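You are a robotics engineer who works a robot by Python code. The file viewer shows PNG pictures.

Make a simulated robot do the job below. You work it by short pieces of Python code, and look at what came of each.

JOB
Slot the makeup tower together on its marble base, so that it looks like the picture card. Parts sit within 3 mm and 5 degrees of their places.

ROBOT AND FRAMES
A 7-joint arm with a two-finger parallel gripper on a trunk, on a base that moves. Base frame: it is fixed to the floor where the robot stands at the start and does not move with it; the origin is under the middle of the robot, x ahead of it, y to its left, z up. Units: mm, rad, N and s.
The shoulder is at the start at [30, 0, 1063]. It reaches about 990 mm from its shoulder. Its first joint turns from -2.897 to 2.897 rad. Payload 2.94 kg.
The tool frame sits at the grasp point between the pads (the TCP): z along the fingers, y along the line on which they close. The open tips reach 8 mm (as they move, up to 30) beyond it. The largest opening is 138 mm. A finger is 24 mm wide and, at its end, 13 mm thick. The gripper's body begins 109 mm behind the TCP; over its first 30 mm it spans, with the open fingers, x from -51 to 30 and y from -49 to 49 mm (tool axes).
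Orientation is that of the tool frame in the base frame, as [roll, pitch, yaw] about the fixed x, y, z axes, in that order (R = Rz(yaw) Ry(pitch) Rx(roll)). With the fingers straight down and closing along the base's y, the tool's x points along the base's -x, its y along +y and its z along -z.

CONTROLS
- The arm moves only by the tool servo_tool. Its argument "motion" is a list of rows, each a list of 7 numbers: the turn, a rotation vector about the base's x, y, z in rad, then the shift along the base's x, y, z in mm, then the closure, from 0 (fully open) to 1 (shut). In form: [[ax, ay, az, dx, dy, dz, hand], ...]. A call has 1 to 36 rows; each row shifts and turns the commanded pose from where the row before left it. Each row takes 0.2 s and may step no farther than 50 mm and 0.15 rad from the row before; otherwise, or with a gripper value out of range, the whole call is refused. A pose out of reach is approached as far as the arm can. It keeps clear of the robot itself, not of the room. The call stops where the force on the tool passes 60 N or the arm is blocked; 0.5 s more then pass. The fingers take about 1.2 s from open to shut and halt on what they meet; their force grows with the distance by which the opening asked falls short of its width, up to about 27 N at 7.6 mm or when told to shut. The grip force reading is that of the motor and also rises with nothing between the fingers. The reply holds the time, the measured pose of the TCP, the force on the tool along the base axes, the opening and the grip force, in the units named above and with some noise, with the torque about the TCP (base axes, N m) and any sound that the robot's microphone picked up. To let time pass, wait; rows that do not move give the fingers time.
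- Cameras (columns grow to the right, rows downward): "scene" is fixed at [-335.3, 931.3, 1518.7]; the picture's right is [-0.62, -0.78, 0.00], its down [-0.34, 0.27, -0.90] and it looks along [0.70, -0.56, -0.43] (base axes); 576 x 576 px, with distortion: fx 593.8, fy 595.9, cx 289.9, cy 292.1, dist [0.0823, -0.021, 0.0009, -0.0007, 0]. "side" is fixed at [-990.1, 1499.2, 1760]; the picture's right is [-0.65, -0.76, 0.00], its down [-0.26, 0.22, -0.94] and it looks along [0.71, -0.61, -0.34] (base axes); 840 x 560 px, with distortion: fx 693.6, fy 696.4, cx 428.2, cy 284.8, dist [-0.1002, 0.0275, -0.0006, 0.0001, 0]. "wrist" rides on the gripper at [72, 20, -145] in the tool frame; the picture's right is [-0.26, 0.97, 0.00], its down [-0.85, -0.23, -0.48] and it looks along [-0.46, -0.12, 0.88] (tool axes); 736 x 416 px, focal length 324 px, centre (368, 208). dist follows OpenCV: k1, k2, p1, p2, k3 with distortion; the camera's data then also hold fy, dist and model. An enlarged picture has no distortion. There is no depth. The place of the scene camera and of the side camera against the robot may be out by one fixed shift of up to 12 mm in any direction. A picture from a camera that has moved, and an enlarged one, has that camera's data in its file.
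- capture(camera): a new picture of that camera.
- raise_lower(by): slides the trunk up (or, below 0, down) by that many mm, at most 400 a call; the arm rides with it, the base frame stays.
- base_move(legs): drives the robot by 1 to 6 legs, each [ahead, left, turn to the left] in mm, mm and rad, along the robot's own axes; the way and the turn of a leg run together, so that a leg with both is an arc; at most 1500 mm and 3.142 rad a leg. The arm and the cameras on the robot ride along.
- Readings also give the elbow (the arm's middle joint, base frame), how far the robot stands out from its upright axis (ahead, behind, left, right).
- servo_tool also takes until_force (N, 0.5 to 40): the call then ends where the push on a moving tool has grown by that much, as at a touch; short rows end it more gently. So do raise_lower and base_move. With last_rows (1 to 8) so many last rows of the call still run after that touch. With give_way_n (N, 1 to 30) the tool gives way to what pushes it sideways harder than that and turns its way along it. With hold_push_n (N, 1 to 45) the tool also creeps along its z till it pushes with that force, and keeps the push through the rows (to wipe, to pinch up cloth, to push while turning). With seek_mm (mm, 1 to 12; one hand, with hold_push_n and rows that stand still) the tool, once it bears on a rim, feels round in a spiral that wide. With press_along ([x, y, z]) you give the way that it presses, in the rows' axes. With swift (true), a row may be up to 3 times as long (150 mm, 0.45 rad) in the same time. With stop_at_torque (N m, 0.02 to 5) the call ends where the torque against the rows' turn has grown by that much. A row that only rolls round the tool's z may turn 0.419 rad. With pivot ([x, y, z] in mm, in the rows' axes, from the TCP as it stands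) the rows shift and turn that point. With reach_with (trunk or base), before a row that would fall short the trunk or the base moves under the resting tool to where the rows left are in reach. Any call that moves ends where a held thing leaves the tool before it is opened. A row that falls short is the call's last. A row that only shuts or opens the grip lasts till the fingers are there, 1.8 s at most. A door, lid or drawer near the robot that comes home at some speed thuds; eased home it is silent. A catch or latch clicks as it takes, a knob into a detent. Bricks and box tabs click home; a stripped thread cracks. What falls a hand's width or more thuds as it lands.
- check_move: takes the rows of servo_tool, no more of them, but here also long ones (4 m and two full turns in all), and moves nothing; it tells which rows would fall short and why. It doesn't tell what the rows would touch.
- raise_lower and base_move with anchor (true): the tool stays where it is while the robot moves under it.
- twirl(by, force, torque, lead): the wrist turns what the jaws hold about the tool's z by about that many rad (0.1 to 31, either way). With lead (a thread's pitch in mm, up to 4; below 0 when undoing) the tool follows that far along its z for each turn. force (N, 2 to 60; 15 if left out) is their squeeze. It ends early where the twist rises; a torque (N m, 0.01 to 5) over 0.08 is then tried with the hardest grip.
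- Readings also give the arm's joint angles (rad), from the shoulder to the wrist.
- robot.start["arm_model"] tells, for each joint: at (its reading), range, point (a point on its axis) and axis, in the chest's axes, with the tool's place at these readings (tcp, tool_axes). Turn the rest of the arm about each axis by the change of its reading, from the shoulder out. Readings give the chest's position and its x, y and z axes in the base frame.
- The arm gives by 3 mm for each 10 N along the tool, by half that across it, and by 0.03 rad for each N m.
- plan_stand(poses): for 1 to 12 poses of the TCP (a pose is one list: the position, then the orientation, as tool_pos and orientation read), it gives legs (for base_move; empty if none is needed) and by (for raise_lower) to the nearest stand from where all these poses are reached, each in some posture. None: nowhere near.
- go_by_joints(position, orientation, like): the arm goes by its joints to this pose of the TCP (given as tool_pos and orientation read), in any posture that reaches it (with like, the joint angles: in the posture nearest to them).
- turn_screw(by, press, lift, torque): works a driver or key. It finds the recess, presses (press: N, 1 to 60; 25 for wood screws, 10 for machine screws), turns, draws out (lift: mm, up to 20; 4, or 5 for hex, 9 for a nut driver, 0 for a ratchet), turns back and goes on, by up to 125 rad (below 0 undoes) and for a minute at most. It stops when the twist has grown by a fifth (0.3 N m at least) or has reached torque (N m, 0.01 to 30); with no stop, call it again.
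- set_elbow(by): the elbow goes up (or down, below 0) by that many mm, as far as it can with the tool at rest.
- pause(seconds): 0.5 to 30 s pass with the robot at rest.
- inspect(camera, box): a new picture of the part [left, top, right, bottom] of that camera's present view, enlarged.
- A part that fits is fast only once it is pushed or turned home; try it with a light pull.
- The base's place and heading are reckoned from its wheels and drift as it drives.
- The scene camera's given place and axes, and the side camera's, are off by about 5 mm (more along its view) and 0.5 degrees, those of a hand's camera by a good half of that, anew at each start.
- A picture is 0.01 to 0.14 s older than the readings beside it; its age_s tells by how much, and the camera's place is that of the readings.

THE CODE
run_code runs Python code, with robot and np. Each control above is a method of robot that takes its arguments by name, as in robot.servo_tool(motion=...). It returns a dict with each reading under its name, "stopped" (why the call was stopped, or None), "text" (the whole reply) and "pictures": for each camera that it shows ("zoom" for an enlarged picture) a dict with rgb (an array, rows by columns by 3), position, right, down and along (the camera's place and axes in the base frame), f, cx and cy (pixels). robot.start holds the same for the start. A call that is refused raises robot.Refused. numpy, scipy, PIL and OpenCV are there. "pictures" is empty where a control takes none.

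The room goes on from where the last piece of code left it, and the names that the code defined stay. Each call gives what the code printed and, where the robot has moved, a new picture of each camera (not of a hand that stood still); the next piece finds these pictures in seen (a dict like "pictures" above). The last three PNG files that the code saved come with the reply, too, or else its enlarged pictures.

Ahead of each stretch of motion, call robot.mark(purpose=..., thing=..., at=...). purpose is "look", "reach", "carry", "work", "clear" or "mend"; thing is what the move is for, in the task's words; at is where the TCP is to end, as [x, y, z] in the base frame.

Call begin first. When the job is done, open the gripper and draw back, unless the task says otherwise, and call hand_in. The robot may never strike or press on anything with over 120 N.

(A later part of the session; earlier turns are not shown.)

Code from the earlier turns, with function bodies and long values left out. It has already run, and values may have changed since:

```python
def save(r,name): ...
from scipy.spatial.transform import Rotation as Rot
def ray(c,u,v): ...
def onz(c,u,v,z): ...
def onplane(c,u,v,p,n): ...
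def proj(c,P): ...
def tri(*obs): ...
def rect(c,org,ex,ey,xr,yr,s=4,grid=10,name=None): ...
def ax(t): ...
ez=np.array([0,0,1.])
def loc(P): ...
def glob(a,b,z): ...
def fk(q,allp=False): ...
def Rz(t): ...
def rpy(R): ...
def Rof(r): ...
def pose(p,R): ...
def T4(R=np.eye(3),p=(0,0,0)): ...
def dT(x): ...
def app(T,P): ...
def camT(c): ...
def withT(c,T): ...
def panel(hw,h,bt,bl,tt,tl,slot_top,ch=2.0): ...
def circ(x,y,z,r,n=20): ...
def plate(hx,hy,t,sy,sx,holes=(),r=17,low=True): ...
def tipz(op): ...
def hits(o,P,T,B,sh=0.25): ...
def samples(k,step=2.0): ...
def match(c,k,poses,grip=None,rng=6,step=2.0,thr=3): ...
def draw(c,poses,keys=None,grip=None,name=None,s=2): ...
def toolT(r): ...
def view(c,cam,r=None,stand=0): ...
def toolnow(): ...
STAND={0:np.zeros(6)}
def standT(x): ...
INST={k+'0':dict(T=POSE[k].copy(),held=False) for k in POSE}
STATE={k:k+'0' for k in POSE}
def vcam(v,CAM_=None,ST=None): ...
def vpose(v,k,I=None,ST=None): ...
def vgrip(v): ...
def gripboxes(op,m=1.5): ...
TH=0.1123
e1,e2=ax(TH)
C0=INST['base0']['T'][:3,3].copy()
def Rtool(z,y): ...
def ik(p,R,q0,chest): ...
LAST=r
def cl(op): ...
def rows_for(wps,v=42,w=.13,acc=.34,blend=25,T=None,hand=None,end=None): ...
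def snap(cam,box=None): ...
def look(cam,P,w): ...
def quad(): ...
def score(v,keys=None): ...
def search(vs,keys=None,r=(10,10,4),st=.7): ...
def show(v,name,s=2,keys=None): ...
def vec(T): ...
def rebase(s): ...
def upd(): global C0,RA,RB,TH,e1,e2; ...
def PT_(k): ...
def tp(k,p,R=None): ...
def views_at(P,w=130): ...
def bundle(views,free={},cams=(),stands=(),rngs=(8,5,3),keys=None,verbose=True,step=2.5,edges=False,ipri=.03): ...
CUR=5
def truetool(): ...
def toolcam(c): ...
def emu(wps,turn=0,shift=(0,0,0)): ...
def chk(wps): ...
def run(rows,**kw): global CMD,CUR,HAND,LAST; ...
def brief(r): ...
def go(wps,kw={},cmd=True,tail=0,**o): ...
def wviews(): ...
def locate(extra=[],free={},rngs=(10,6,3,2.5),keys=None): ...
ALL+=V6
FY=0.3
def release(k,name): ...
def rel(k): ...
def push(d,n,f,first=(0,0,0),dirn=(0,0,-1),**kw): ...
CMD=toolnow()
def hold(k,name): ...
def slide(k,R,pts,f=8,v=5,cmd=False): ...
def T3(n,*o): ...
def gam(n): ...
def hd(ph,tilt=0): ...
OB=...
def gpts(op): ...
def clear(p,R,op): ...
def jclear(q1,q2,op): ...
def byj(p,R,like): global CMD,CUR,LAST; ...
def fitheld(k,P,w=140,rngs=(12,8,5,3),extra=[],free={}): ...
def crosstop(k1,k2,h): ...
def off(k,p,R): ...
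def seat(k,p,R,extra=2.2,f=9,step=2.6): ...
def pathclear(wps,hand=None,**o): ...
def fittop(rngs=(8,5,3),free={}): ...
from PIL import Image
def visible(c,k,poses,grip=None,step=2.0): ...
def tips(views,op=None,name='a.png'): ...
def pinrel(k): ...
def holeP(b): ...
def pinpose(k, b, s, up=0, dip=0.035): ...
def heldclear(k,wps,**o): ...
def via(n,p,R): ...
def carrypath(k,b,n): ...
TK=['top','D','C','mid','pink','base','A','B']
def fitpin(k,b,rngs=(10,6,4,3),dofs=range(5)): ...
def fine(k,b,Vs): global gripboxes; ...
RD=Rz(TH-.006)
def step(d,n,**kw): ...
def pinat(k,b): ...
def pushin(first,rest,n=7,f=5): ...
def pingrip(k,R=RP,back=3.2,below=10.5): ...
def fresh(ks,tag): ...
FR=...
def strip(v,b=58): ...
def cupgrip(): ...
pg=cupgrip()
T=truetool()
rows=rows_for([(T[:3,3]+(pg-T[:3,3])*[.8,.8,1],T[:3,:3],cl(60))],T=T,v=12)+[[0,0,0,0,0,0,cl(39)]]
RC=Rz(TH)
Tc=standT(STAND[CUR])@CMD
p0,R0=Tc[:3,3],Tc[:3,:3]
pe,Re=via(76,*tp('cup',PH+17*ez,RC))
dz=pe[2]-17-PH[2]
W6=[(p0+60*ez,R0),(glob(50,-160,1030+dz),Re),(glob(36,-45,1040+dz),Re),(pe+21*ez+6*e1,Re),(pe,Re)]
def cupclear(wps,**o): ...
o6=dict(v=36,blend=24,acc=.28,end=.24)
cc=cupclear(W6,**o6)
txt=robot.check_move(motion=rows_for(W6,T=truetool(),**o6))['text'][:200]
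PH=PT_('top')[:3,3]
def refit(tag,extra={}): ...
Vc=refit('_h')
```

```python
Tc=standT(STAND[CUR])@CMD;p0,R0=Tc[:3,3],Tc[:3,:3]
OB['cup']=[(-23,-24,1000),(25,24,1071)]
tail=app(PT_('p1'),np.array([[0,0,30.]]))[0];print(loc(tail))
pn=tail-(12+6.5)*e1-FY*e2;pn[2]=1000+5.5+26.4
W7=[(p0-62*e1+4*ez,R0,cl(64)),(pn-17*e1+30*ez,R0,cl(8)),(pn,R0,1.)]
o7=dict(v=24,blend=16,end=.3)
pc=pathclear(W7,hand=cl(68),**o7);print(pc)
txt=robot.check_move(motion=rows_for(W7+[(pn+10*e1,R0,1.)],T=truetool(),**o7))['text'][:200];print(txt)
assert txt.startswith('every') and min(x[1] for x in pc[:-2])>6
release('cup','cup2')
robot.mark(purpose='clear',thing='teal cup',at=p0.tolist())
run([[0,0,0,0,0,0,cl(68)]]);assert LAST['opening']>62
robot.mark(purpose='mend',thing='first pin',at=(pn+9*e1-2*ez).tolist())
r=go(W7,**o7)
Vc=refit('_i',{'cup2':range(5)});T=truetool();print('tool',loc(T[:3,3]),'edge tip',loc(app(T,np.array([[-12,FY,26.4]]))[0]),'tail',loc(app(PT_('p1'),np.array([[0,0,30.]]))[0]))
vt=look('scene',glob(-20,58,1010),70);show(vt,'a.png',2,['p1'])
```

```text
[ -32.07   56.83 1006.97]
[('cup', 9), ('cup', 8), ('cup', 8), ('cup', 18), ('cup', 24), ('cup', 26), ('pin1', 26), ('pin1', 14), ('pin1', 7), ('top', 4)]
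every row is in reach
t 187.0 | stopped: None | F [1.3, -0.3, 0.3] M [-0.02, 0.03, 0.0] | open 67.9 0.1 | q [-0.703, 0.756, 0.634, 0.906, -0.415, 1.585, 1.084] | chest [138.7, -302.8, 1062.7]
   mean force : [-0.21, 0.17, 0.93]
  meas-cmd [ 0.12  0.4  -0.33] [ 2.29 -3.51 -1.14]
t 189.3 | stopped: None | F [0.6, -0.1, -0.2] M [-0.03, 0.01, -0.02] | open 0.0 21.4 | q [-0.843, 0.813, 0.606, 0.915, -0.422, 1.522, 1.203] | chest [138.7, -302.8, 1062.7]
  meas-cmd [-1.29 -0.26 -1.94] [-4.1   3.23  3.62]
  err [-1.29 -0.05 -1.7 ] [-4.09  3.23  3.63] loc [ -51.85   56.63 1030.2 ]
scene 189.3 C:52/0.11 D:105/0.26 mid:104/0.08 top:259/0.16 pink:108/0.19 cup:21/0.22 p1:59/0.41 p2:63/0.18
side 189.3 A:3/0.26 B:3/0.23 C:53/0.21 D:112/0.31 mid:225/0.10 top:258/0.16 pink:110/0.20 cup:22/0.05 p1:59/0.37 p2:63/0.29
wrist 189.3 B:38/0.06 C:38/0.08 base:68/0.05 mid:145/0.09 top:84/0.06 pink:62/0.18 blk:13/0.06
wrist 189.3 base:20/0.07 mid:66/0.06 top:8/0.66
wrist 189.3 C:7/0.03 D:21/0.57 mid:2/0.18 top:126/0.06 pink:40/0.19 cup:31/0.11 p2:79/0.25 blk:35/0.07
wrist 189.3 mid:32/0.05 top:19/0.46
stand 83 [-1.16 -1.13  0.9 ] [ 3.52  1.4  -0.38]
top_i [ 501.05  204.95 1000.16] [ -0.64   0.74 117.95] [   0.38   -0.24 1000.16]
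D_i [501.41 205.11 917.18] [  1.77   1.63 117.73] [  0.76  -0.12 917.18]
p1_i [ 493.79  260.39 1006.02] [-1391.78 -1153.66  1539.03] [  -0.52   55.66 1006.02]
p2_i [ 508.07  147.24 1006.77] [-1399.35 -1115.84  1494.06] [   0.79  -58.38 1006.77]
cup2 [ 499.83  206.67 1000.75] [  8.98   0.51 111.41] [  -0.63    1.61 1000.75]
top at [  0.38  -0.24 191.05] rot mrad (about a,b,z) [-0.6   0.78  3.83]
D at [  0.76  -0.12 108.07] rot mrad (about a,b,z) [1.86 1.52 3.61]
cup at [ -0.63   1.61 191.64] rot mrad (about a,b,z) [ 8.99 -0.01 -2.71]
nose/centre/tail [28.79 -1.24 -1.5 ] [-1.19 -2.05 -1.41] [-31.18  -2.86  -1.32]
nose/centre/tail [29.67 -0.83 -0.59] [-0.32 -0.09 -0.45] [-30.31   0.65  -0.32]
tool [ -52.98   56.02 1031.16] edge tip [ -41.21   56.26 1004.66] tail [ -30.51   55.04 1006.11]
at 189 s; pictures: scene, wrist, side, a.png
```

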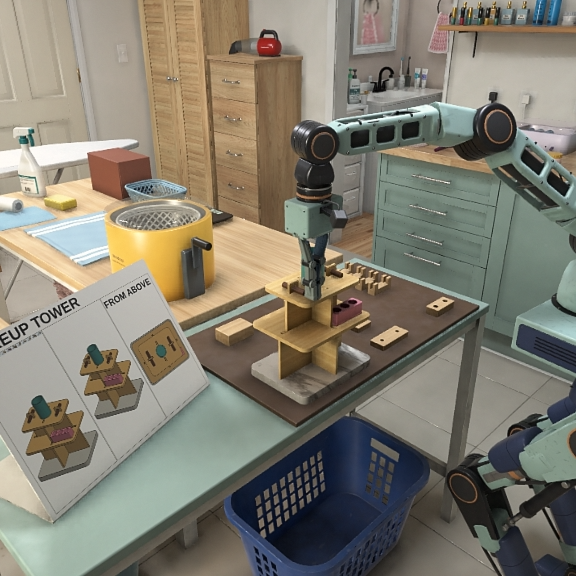

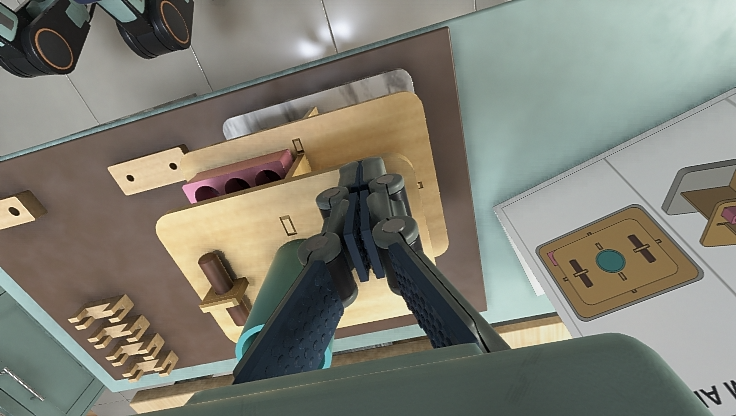

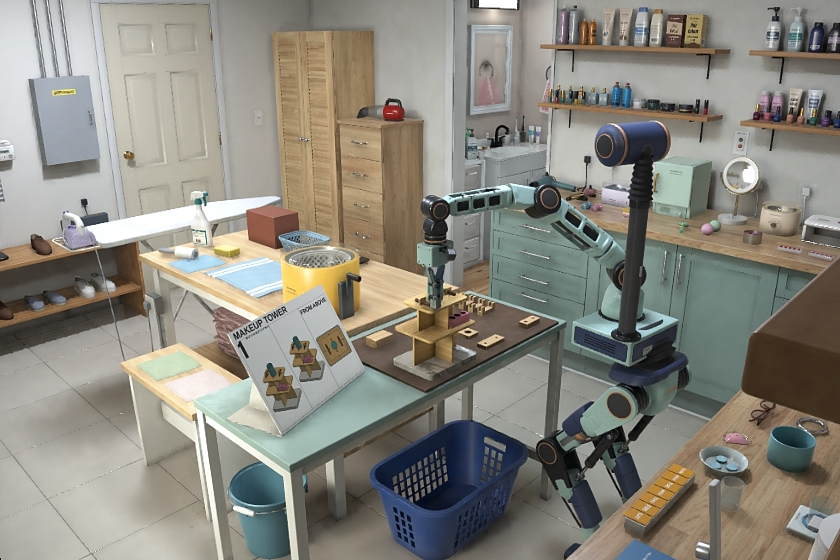

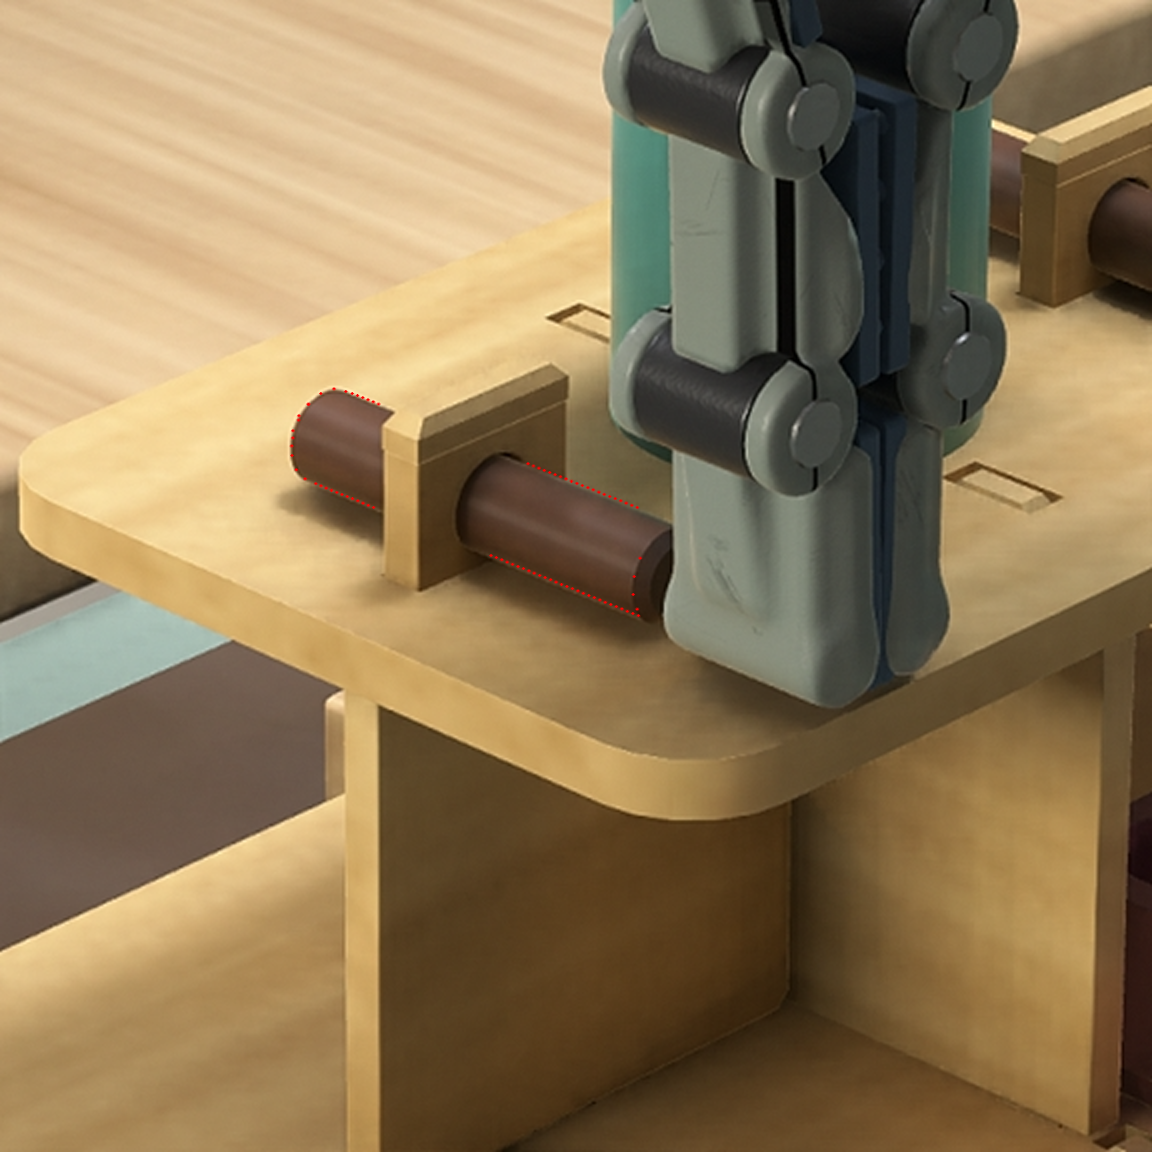

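```python
STATE['p1']='p1_h';v0=look('scene',glob(0,58,1005),60)
robot.mark(purpose='mend',thing='first pin',at=(truetool()[:3,3]+RD@np.array([11.4,.4,-1.2])).tolist())
r=run([[0,0,0,*map(float,RD@np.array(d)),1.] for d in([4,.3,-.7],[3.5,.1,-.5],[2.2,0,0],[1.6,0,0])],until_force=4)
v1=look('scene',glob(0,58,1005),60)
V=locate(keys=TK);T=truetool();print('edge tip',loc(app(T,np.array([[-12,FY,26.4]]))[0]))
Image.fromarray(np.vstack([strip(v) for v in(v0,v1)])).save('a.png')
```

```text
t 190.4 | stopped: None | F [-0.4, 0.0, -0.1] M [0.02, 0.04, -0.03] | open 0.0 22.0 | q [-0.845, 0.841, 0.599, 0.866, -0.428, 1.539, 1.178] | chest [138.8, -302.8, 1062.7]
  meas-cmd [-1.58 -0.78 -0.03] [-0.87  2.44  2.68]
wrist 190.4 B:24/0.08 C:32/0.15 base:69/0.08 mid:146/0.08 top:115/0.08 pink:55/0.21
wrist 190.4 base:16/0.09 mid:66/0.09 top:18/0.25
wrist 190.4 D:21/0.50 top:94/0.09 pink:11/0.20
wrist 190.4 mid:26/0.06 top:19/0.40
stand 84 [-0.23 -0.35 -0.84] [0.38 1.96 1.28]
tool loc [ -41.29   56.89 1029.41]
edge tip [ -29.52   57.14 1002.91]
at 190 s; pictures: scene, wrist, side, a.png
```

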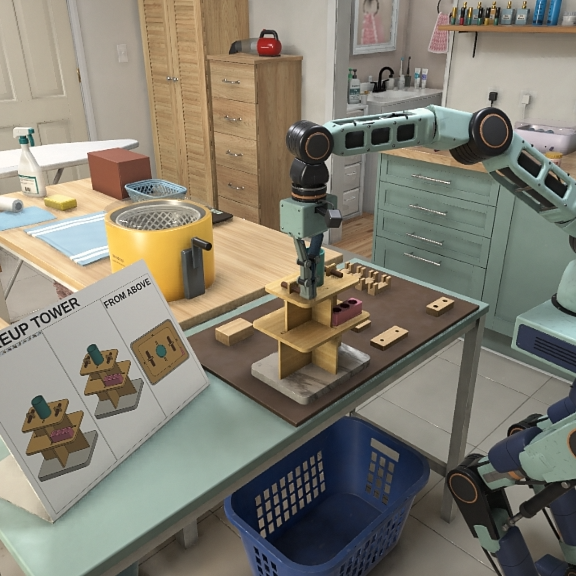

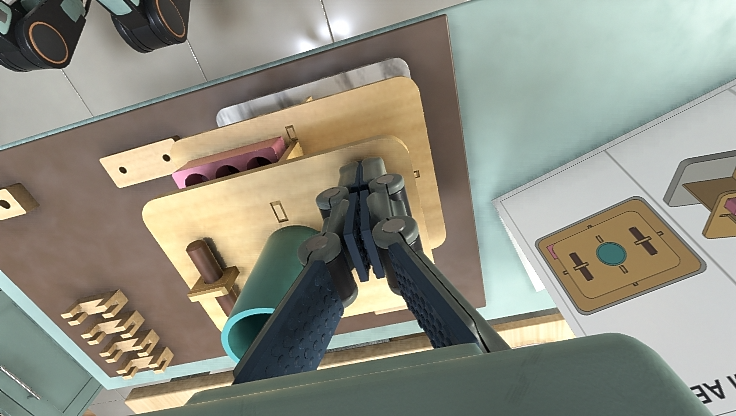

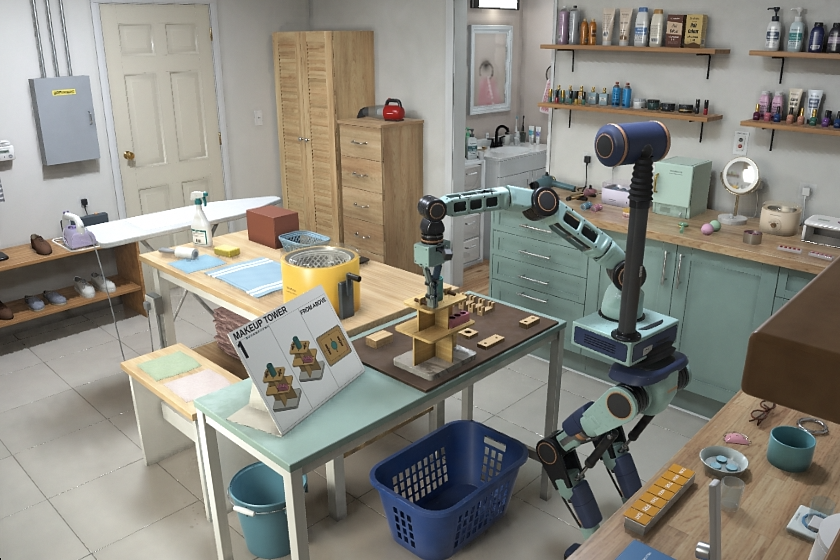

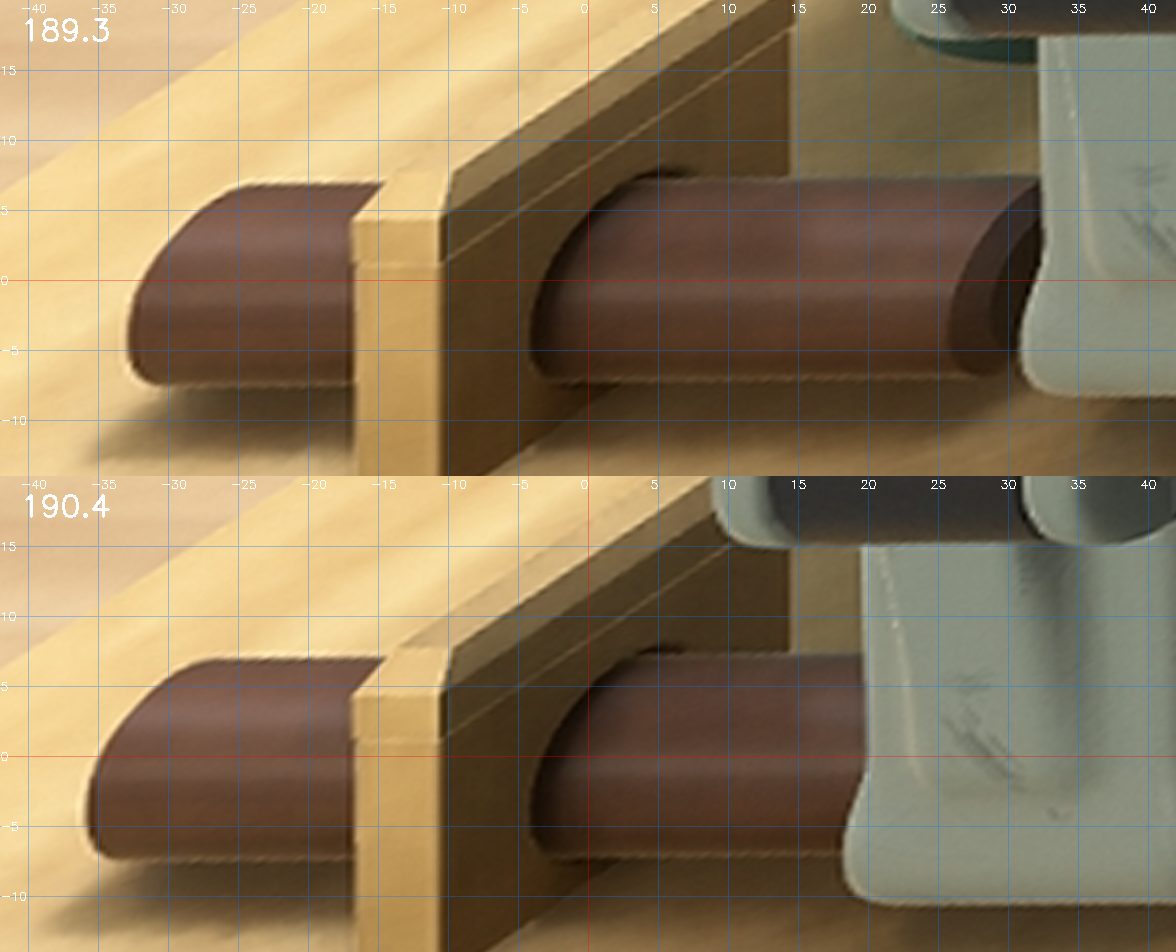

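```python
Tc=standT(STAND[CUR])@CMD;p0,R0=Tc[:3,3],Tc[:3,:3]
INST['p1_h']['T']=T4(PT_('p1')[:3,:3],PT_('p1')[:3,3]+2.9*e1);OB['pin1']=[(-29.5,51,1000),(31,65,1014)]
pf=glob(-165,10,1120)
W8=[(p0-30*e1+12*ez,R0,1.),(pf,R0,0.)]
o8=dict(v=26,blend=14,acc=.3)
pc=pathclear(W8,**o8);print(pc)
txt=robot.check_move(motion=rows_for(W8,T=truetool(),**o8))['text'][:200];print(txt)
assert txt.startswith('every') and min(x[1] for x in pc[1:])>8
robot.mark(purpose='clear',thing='makeup tower',at=pf.tolist())
r=go(W8,**o8)
ALL=['A','B','mid','pink','C','D','top','cup','p1','p2','base'];fresh(ALL,'_z')
Vz=[look('scene',glob(0,0,1000),110),look('side',glob(0,0,950),190),look('scene',glob(0,0,865),130),snap('wrist',[230,170,530,340]),snap('wrist',[280,230,520,366])]+wviews()
FR={k+'_z':range(6) for k in('top','mid','pink')};FR.update({k+'_z':range(5) for k in('cup','p1','p2')});FR.update({k+'_z':(0,1,3,4,5) for k in'ABCD'});FR['base_z']=(0,1,5)
bundle(Vz,FR,stands=(CUR,),rngs=(8,5,3,2.5),ipri=.2,verbose=False)
for k in ALL:
    if k not in('p1','p2'):rel(k)
for k,b in(('p1',58),('p2',-58)):
    n_,c_,t_=pinat(k,b);print(loc(PT_(k)[:3,3]),'angle deg',np.degrees(np.arccos(abs(PT_(k)[:3,2]@e1))))
va=look('scene',glob(0,0,930),190);Image.fromarray(va['c']['rgb']).resize((1152,1152),Image.LANCZOS).save('a.png')
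Image.fromarray(Vz[4]['c']['rgb']).resize((1472,832),Image.LANCZOS).save('b.png')
Image.fromarray(snap('scene',[10,310,200,500])['c']['rgb']).resize((1152,1152),Image.LANCZOS).save('c.png')
```

```text
[('top', 4), ('top', 8), ('top', 16), ('top', 30), ('top', 51), ('top', 73), ('top', 98), ('top', 120), ('cup', 135), ('cup', 141)]
every row is in reach
Traceback (most recent call last):
  File "code109", line 8, in <module>
    assert txt.startswith('every') and min(x[1] for x in pc[1:])>8
           ^^^^^^^^^^^^^^^^^^^^^^^^^^^^^^^^^^^^^^^^^^^^^^^^^^^^^^^
AssertionError
at 190 s; pictures: scene, wrist, side
```

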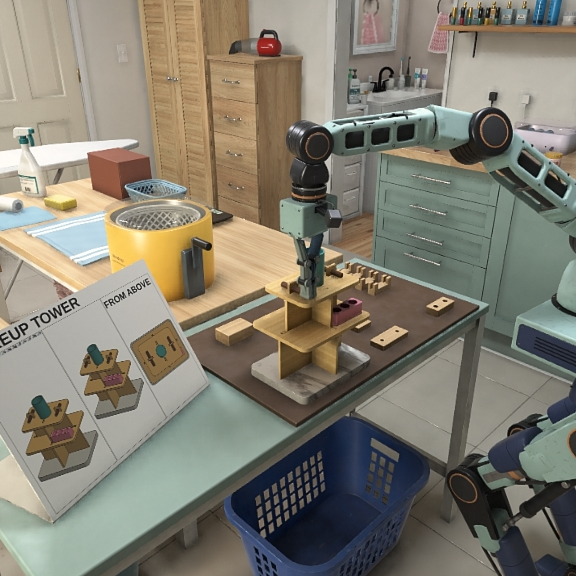

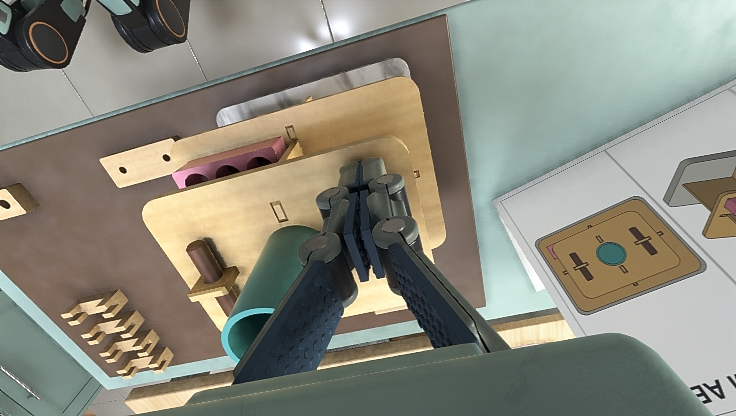

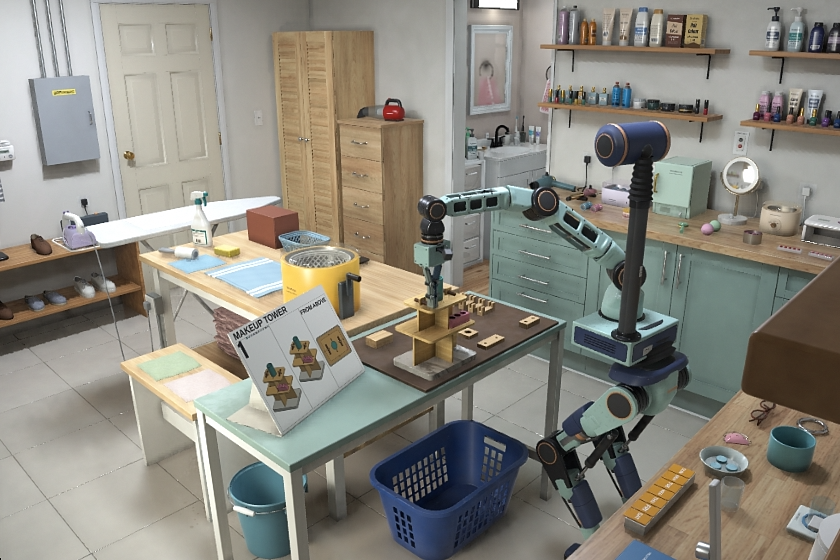

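```python
robot.mark(purpose='clear',thing='makeup tower',at=pf.tolist())
r=go(W8,**o8)
ALL=['A','B','mid','pink','C','D','top','cup','p1','p2','base'];fresh(ALL,'_z')
Vz=[look('scene',glob(0,0,1000),110),look('side',glob(0,0,950),190),look('scene',glob(0,0,865),130),snap('wrist',[230,170,530,340]),snap('wrist',[280,230,520,366])]+wviews()
FR={k+'_z':range(6) for k in('top','mid','pink')};FR.update({k+'_z':range(5) for k in('cup','p1','p2')});FR.update({k+'_z':(0,1,3,4,5) for k in'ABCD'});FR['base_z']=(0,1,5)
bundle(Vz,FR,stands=(CUR,),rngs=(8,5,3,2.5),ipri=.2,verbose=False)
for k in ALL:
    if k not in('p1','p2'):rel(k)
for k,b in(('p1',58),('p2',-58)):
    n_,c_,t_=pinat(k,b);print(loc(PT_(k)[:3,3]),'angle deg',np.degrees(np.arccos(abs(PT_(k)[:3,2]@e1))))
va=look('scene',glob(0,0,930),190);Image.fromarray(va['c']['rgb']).resize((1152,1152),Image.LANCZOS).save('a.png')
Image.fromarray(Vz[4]['c']['rgb']).resize((1472,832),Image.LANCZOS).save('b.png')
Image.fromarray(snap('scene',[10,310,200,500])['c']['rgb']).resize((1152,1152),Image.LANCZOS).save('c.png')
```

```text
t 192.9 | stopped: None | F [0.8, 0.8, -1.0] M [0.02, -0.01, -0.04] | open 137.6 0.0 | q [-0.799, 0.48, 0.705, 1.234, -0.304, 1.531, 1.349] | chest [138.6, -302.6, 1064.2]
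  meas-cmd [-0.99  1.01 -1.58] [ 5.16 -5.51  2.12]
  err [-0.74  0.82 -1.37] [ 5.17 -5.51  2.1 ] loc [-165.64   10.9  1118.63]
A at [ 1.95 -2.27 -0.18] rot mrad (about a,b,z) [ 4.03  6.67 -0.24]
B at [-0.87  0.39 -0.25] rot mrad (about a,b,z) [ 0.4   2.61 12.63]
mid at [  0.28  -0.15 108.12] rot mrad (about a,b,z) [ 0.2  -0.37  1.64]
pink at [-46.42 -50.5  107.97] rot mrad (about a,b,z) [ 1.2  -0.9  -3.51]
C at [  0.46   0.25 108.16] rot mrad (about a,b,z) [-1.08 -0.61 19.12]
D at [  0.27   0.33 108.08] rot mrad (about a,b,z) [5.   4.99 3.5 ]
top at [  0.45  -0.3  191.03] rot mrad (about a,b,z) [-0.3  -0.35  4.49]
cup at [  0.95  -0.14 190.93] rot mrad (about a,b,z) [ 2.48  0.48 -2.69]
base at [0.03 0.18 0.  ] rot mrad (about a,b,z) [0.   0.   0.68]
nose/centre/tail [30.46  0.12 -0.69] [ 0.46 -0.46 -0.7 ] [-29.53  -1.04  -0.71]
[   0.98   57.42 1006.92] angle deg 0.7583167977738873
nose/centre/tail [29.86 -0.99 -0.2 ] [-0.13 -0.27 -0.18] [-30.12   0.45  -0.16]
[   0.79  -58.39 1006.86] angle deg 1.716310667921809
at 193 s; pictures: scene, wrist, side, a.png, b.png, c.png
```

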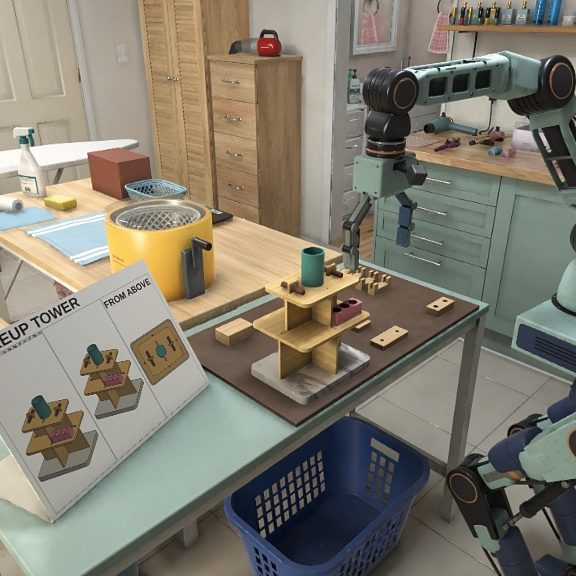

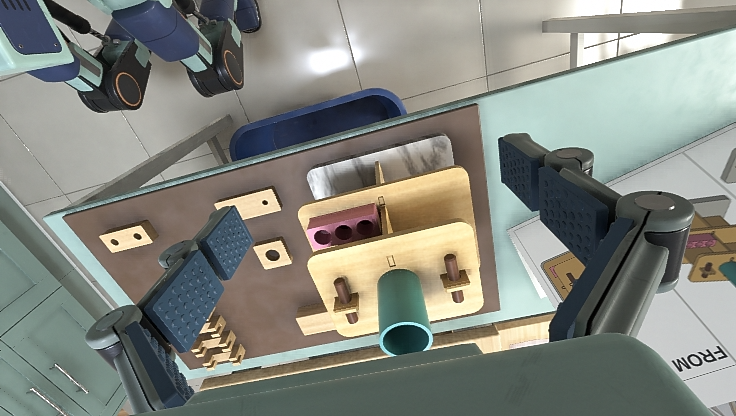

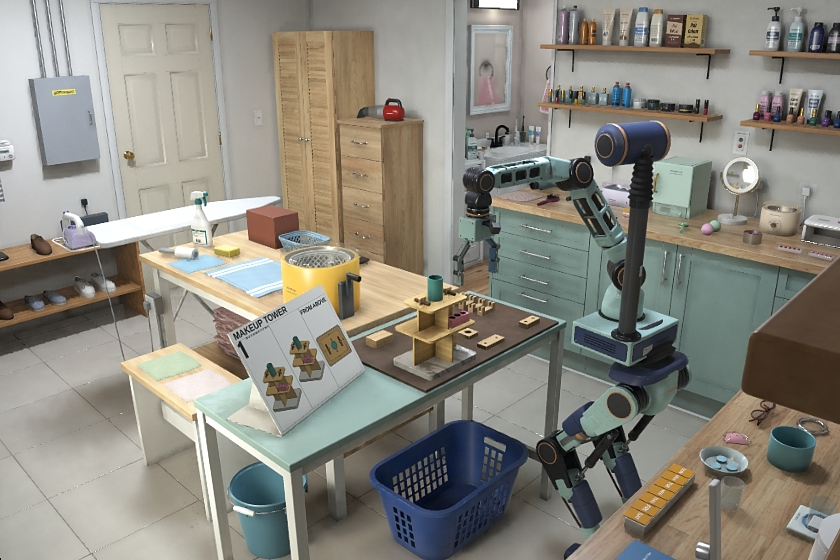

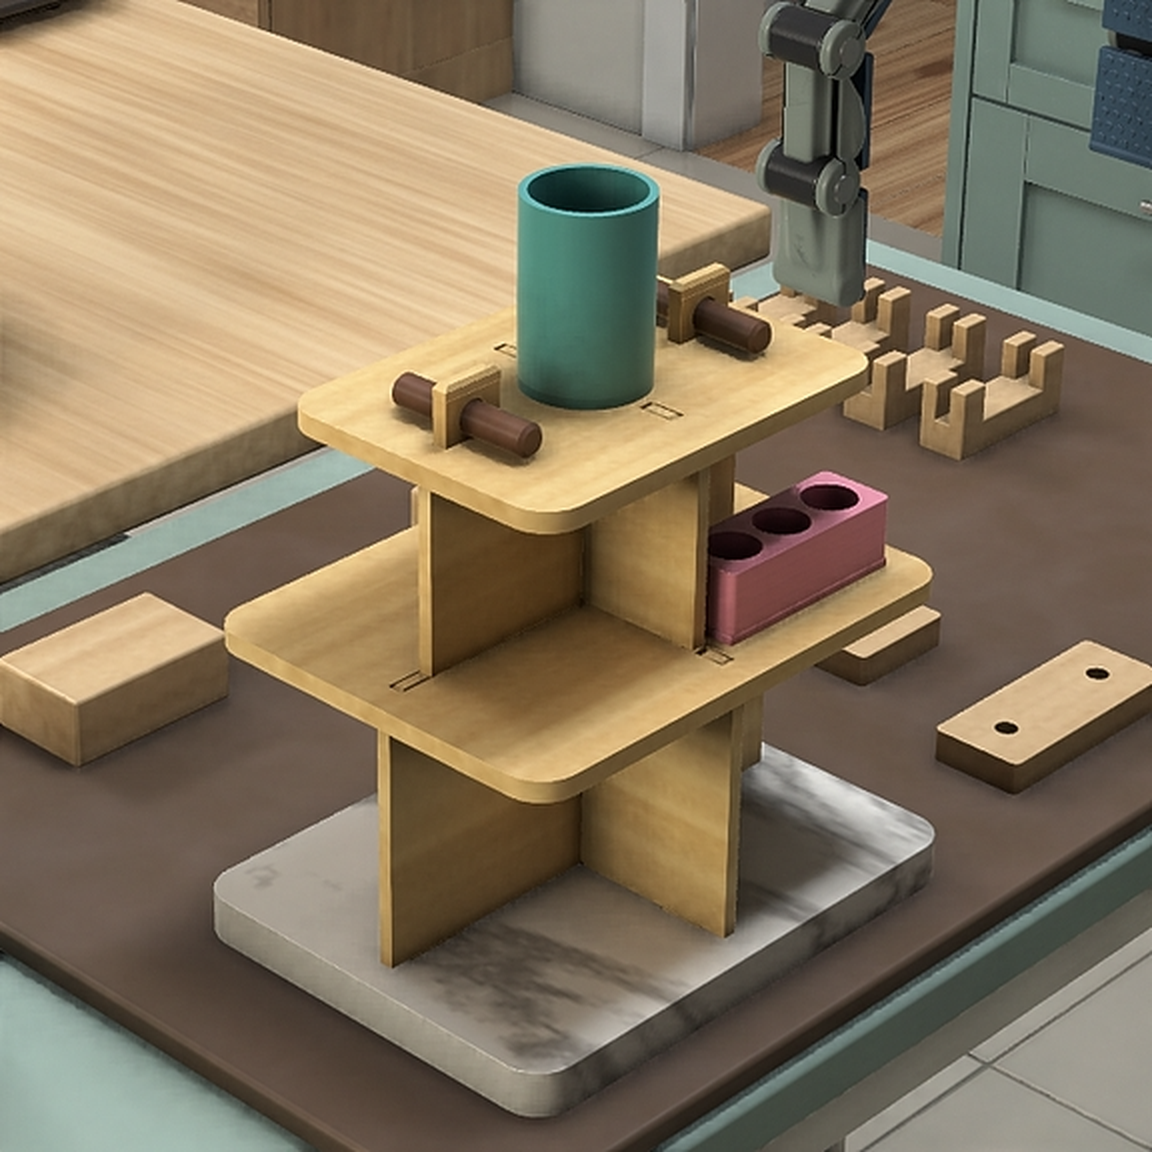

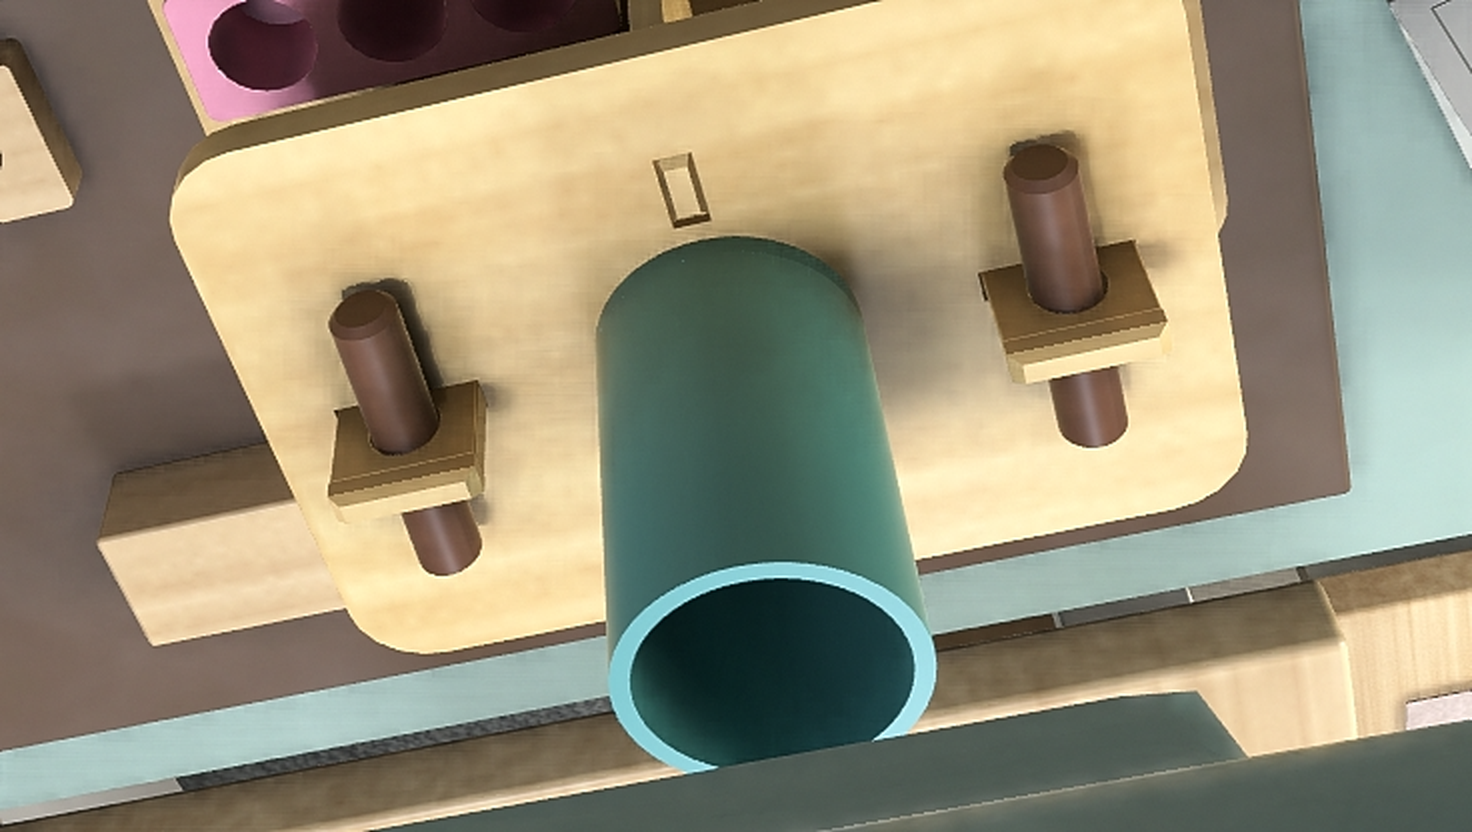

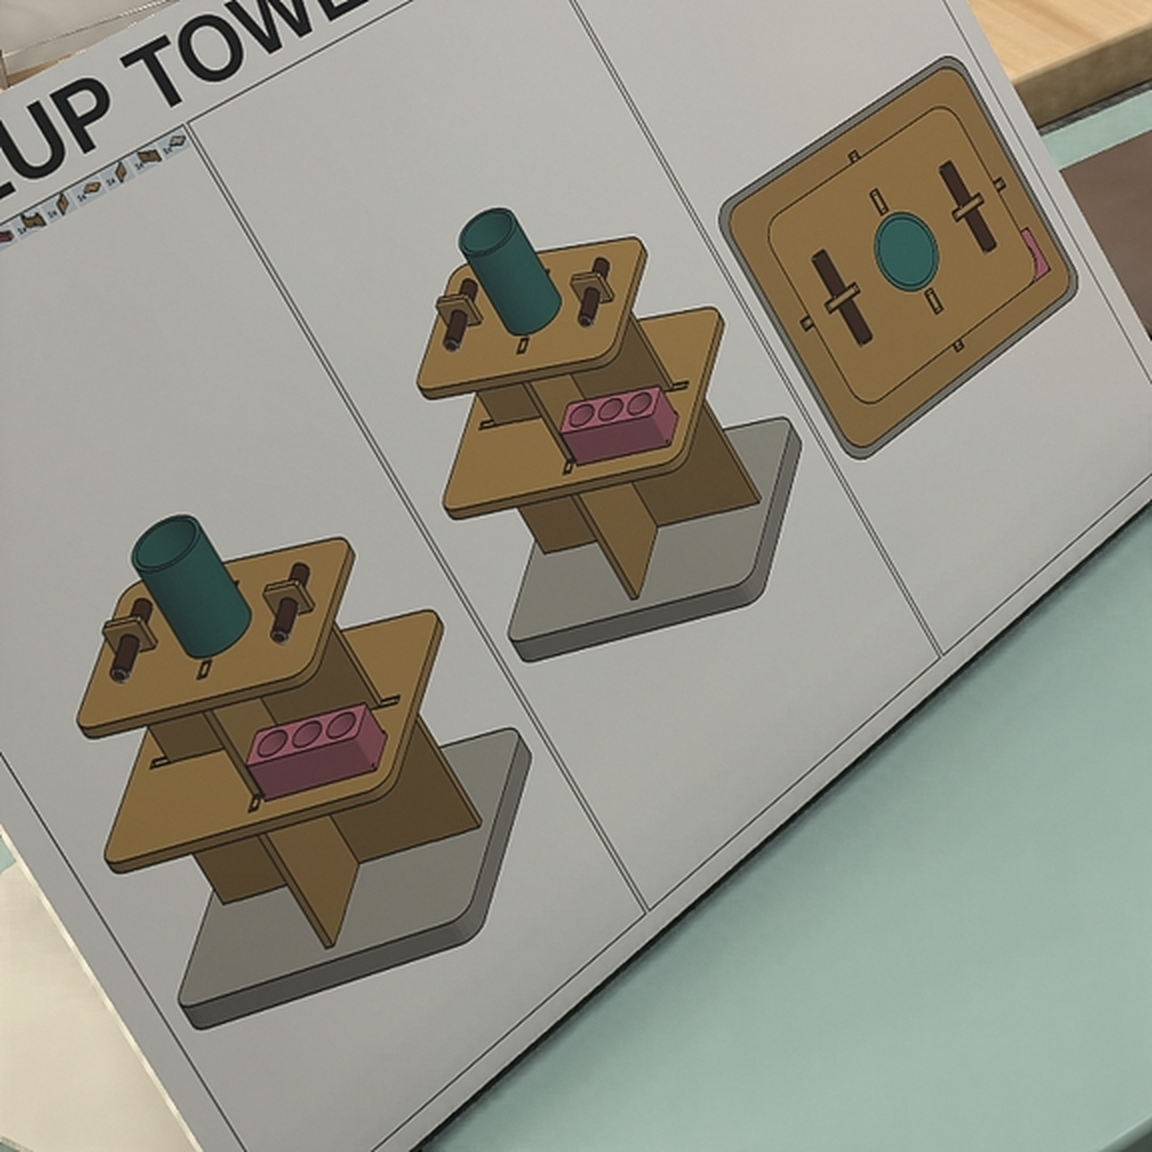

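```python
INST['A_z']=dict(T=T4(Rz(TH) if (Rz(-TH)@PT_('A')[:3,:3])[0,0]>0 else Rz(TH+np.pi),C0.copy()),held=False)
for v in Vz[:3]:
    c=vcam(v);m=match(c,'A',{k:vpose(v,k) for k in v['st']},vgrip(v),4,2.5)
    if m is not None and len(m[0]):
        e=((proj(c,app(PT_('A'),m[0]))-m[1])*m[2]).sum(1);mm=np.linalg.norm(C0-c['position'])/c['f'];print(v['cam'],len(e),'median edge error mm',round(np.median(abs(e))*mm,2))
s0=robot.start['pictures'];ims=[]
for cam in('scene','side'):
    now=robot.capture(camera=cam)['pictures'][cam]['rgb'];Image.fromarray(np.hstack([s0[cam]['rgb'],now])).save('a.png' if cam=='scene' else 'b.png')
show(Vz[2],'c.png',2,['A'])
```

```text
scene 5 median edge error mm 0.05
side 93 median edge error mm 0.08
scene 86 median edge error mm 0.15
at 193 s; pictures: a.png, b.png, c.png
```

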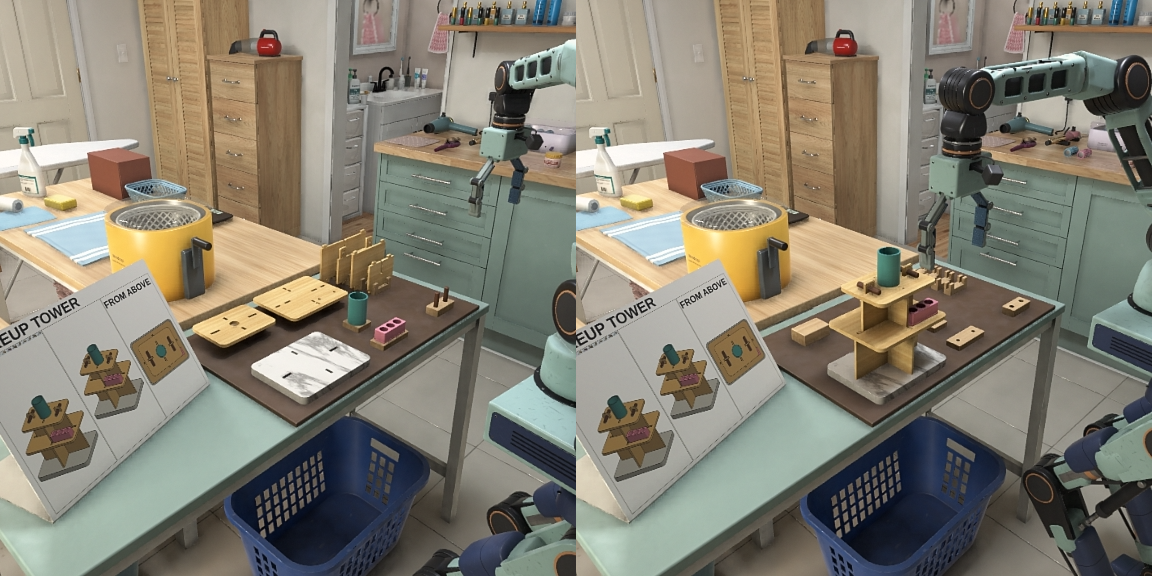

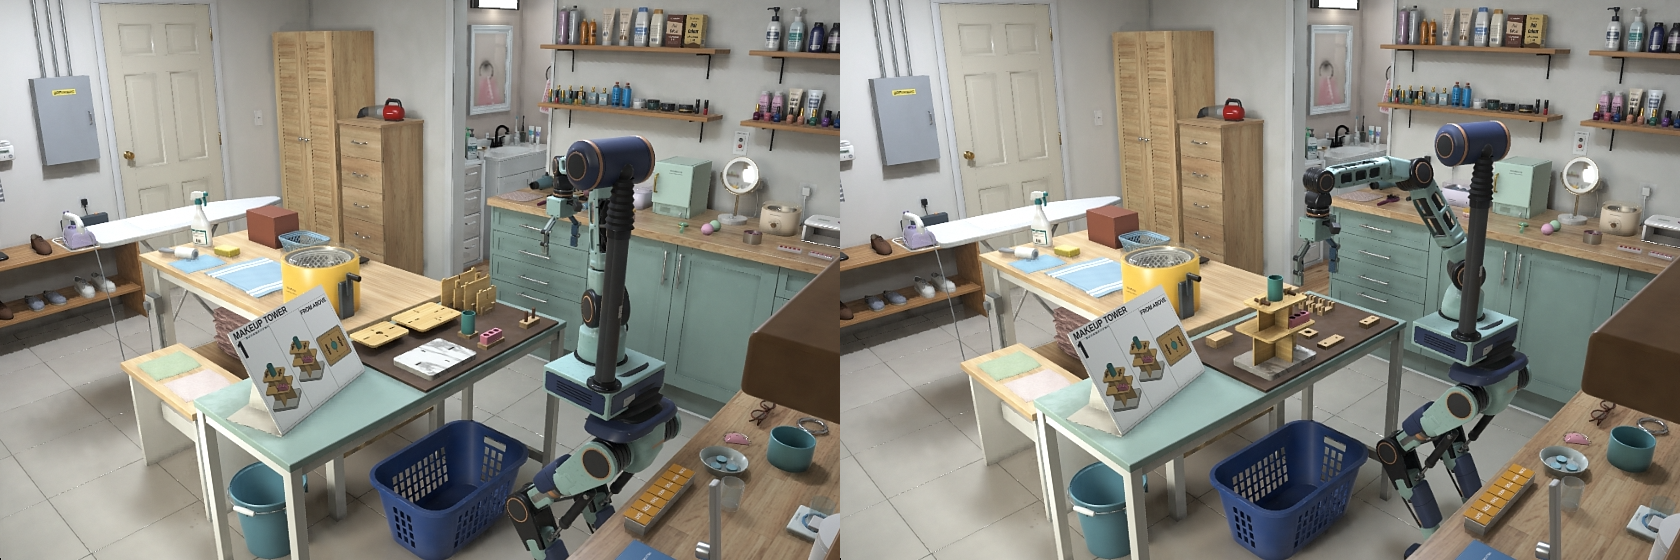

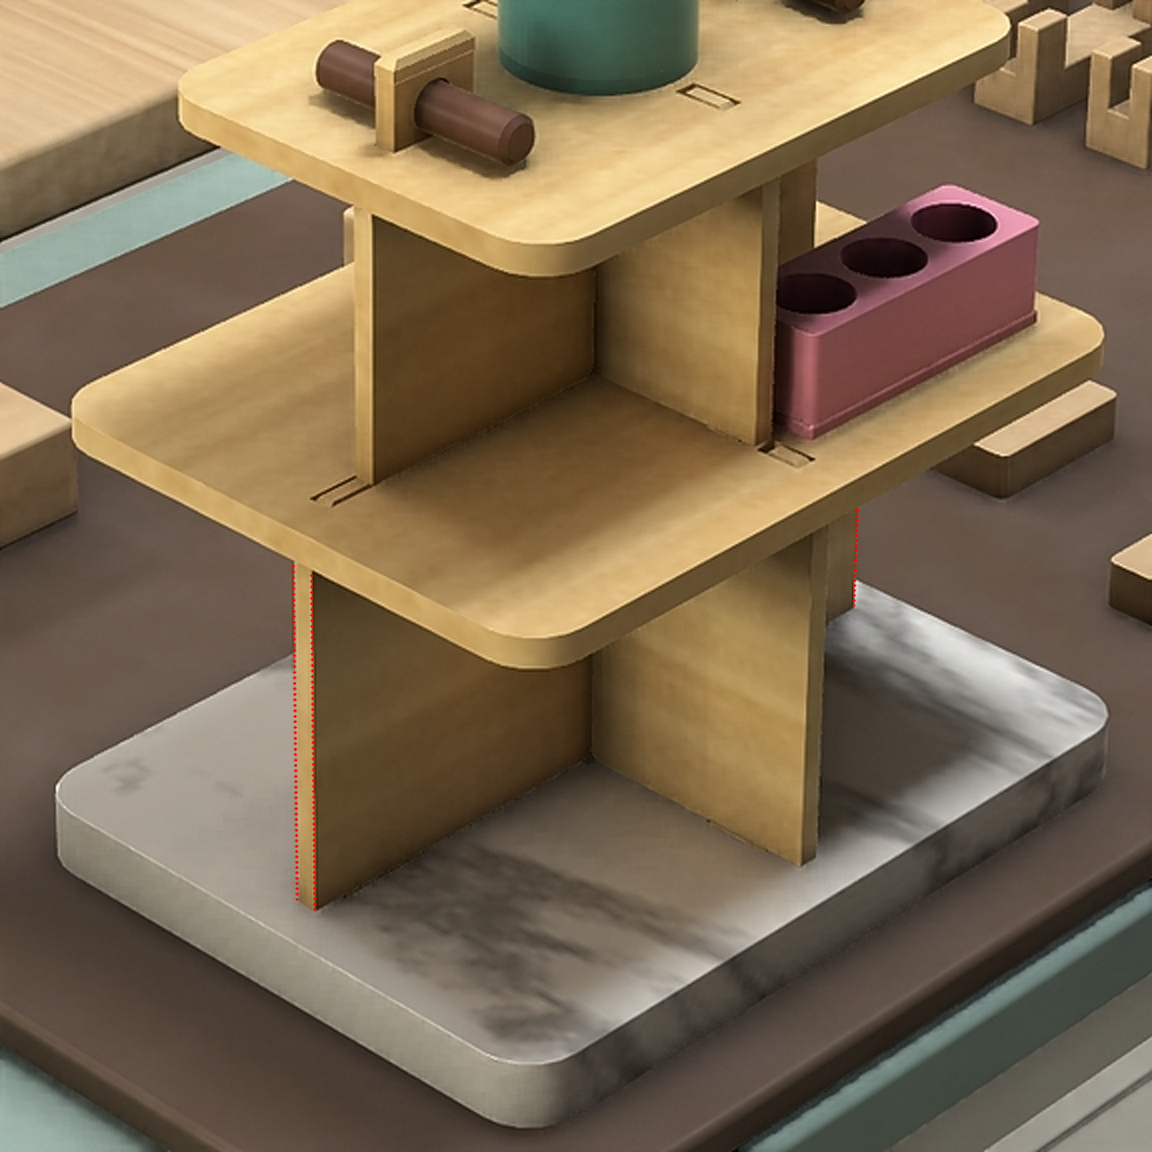

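Request:
hand_in()

```text
Handed in.
```

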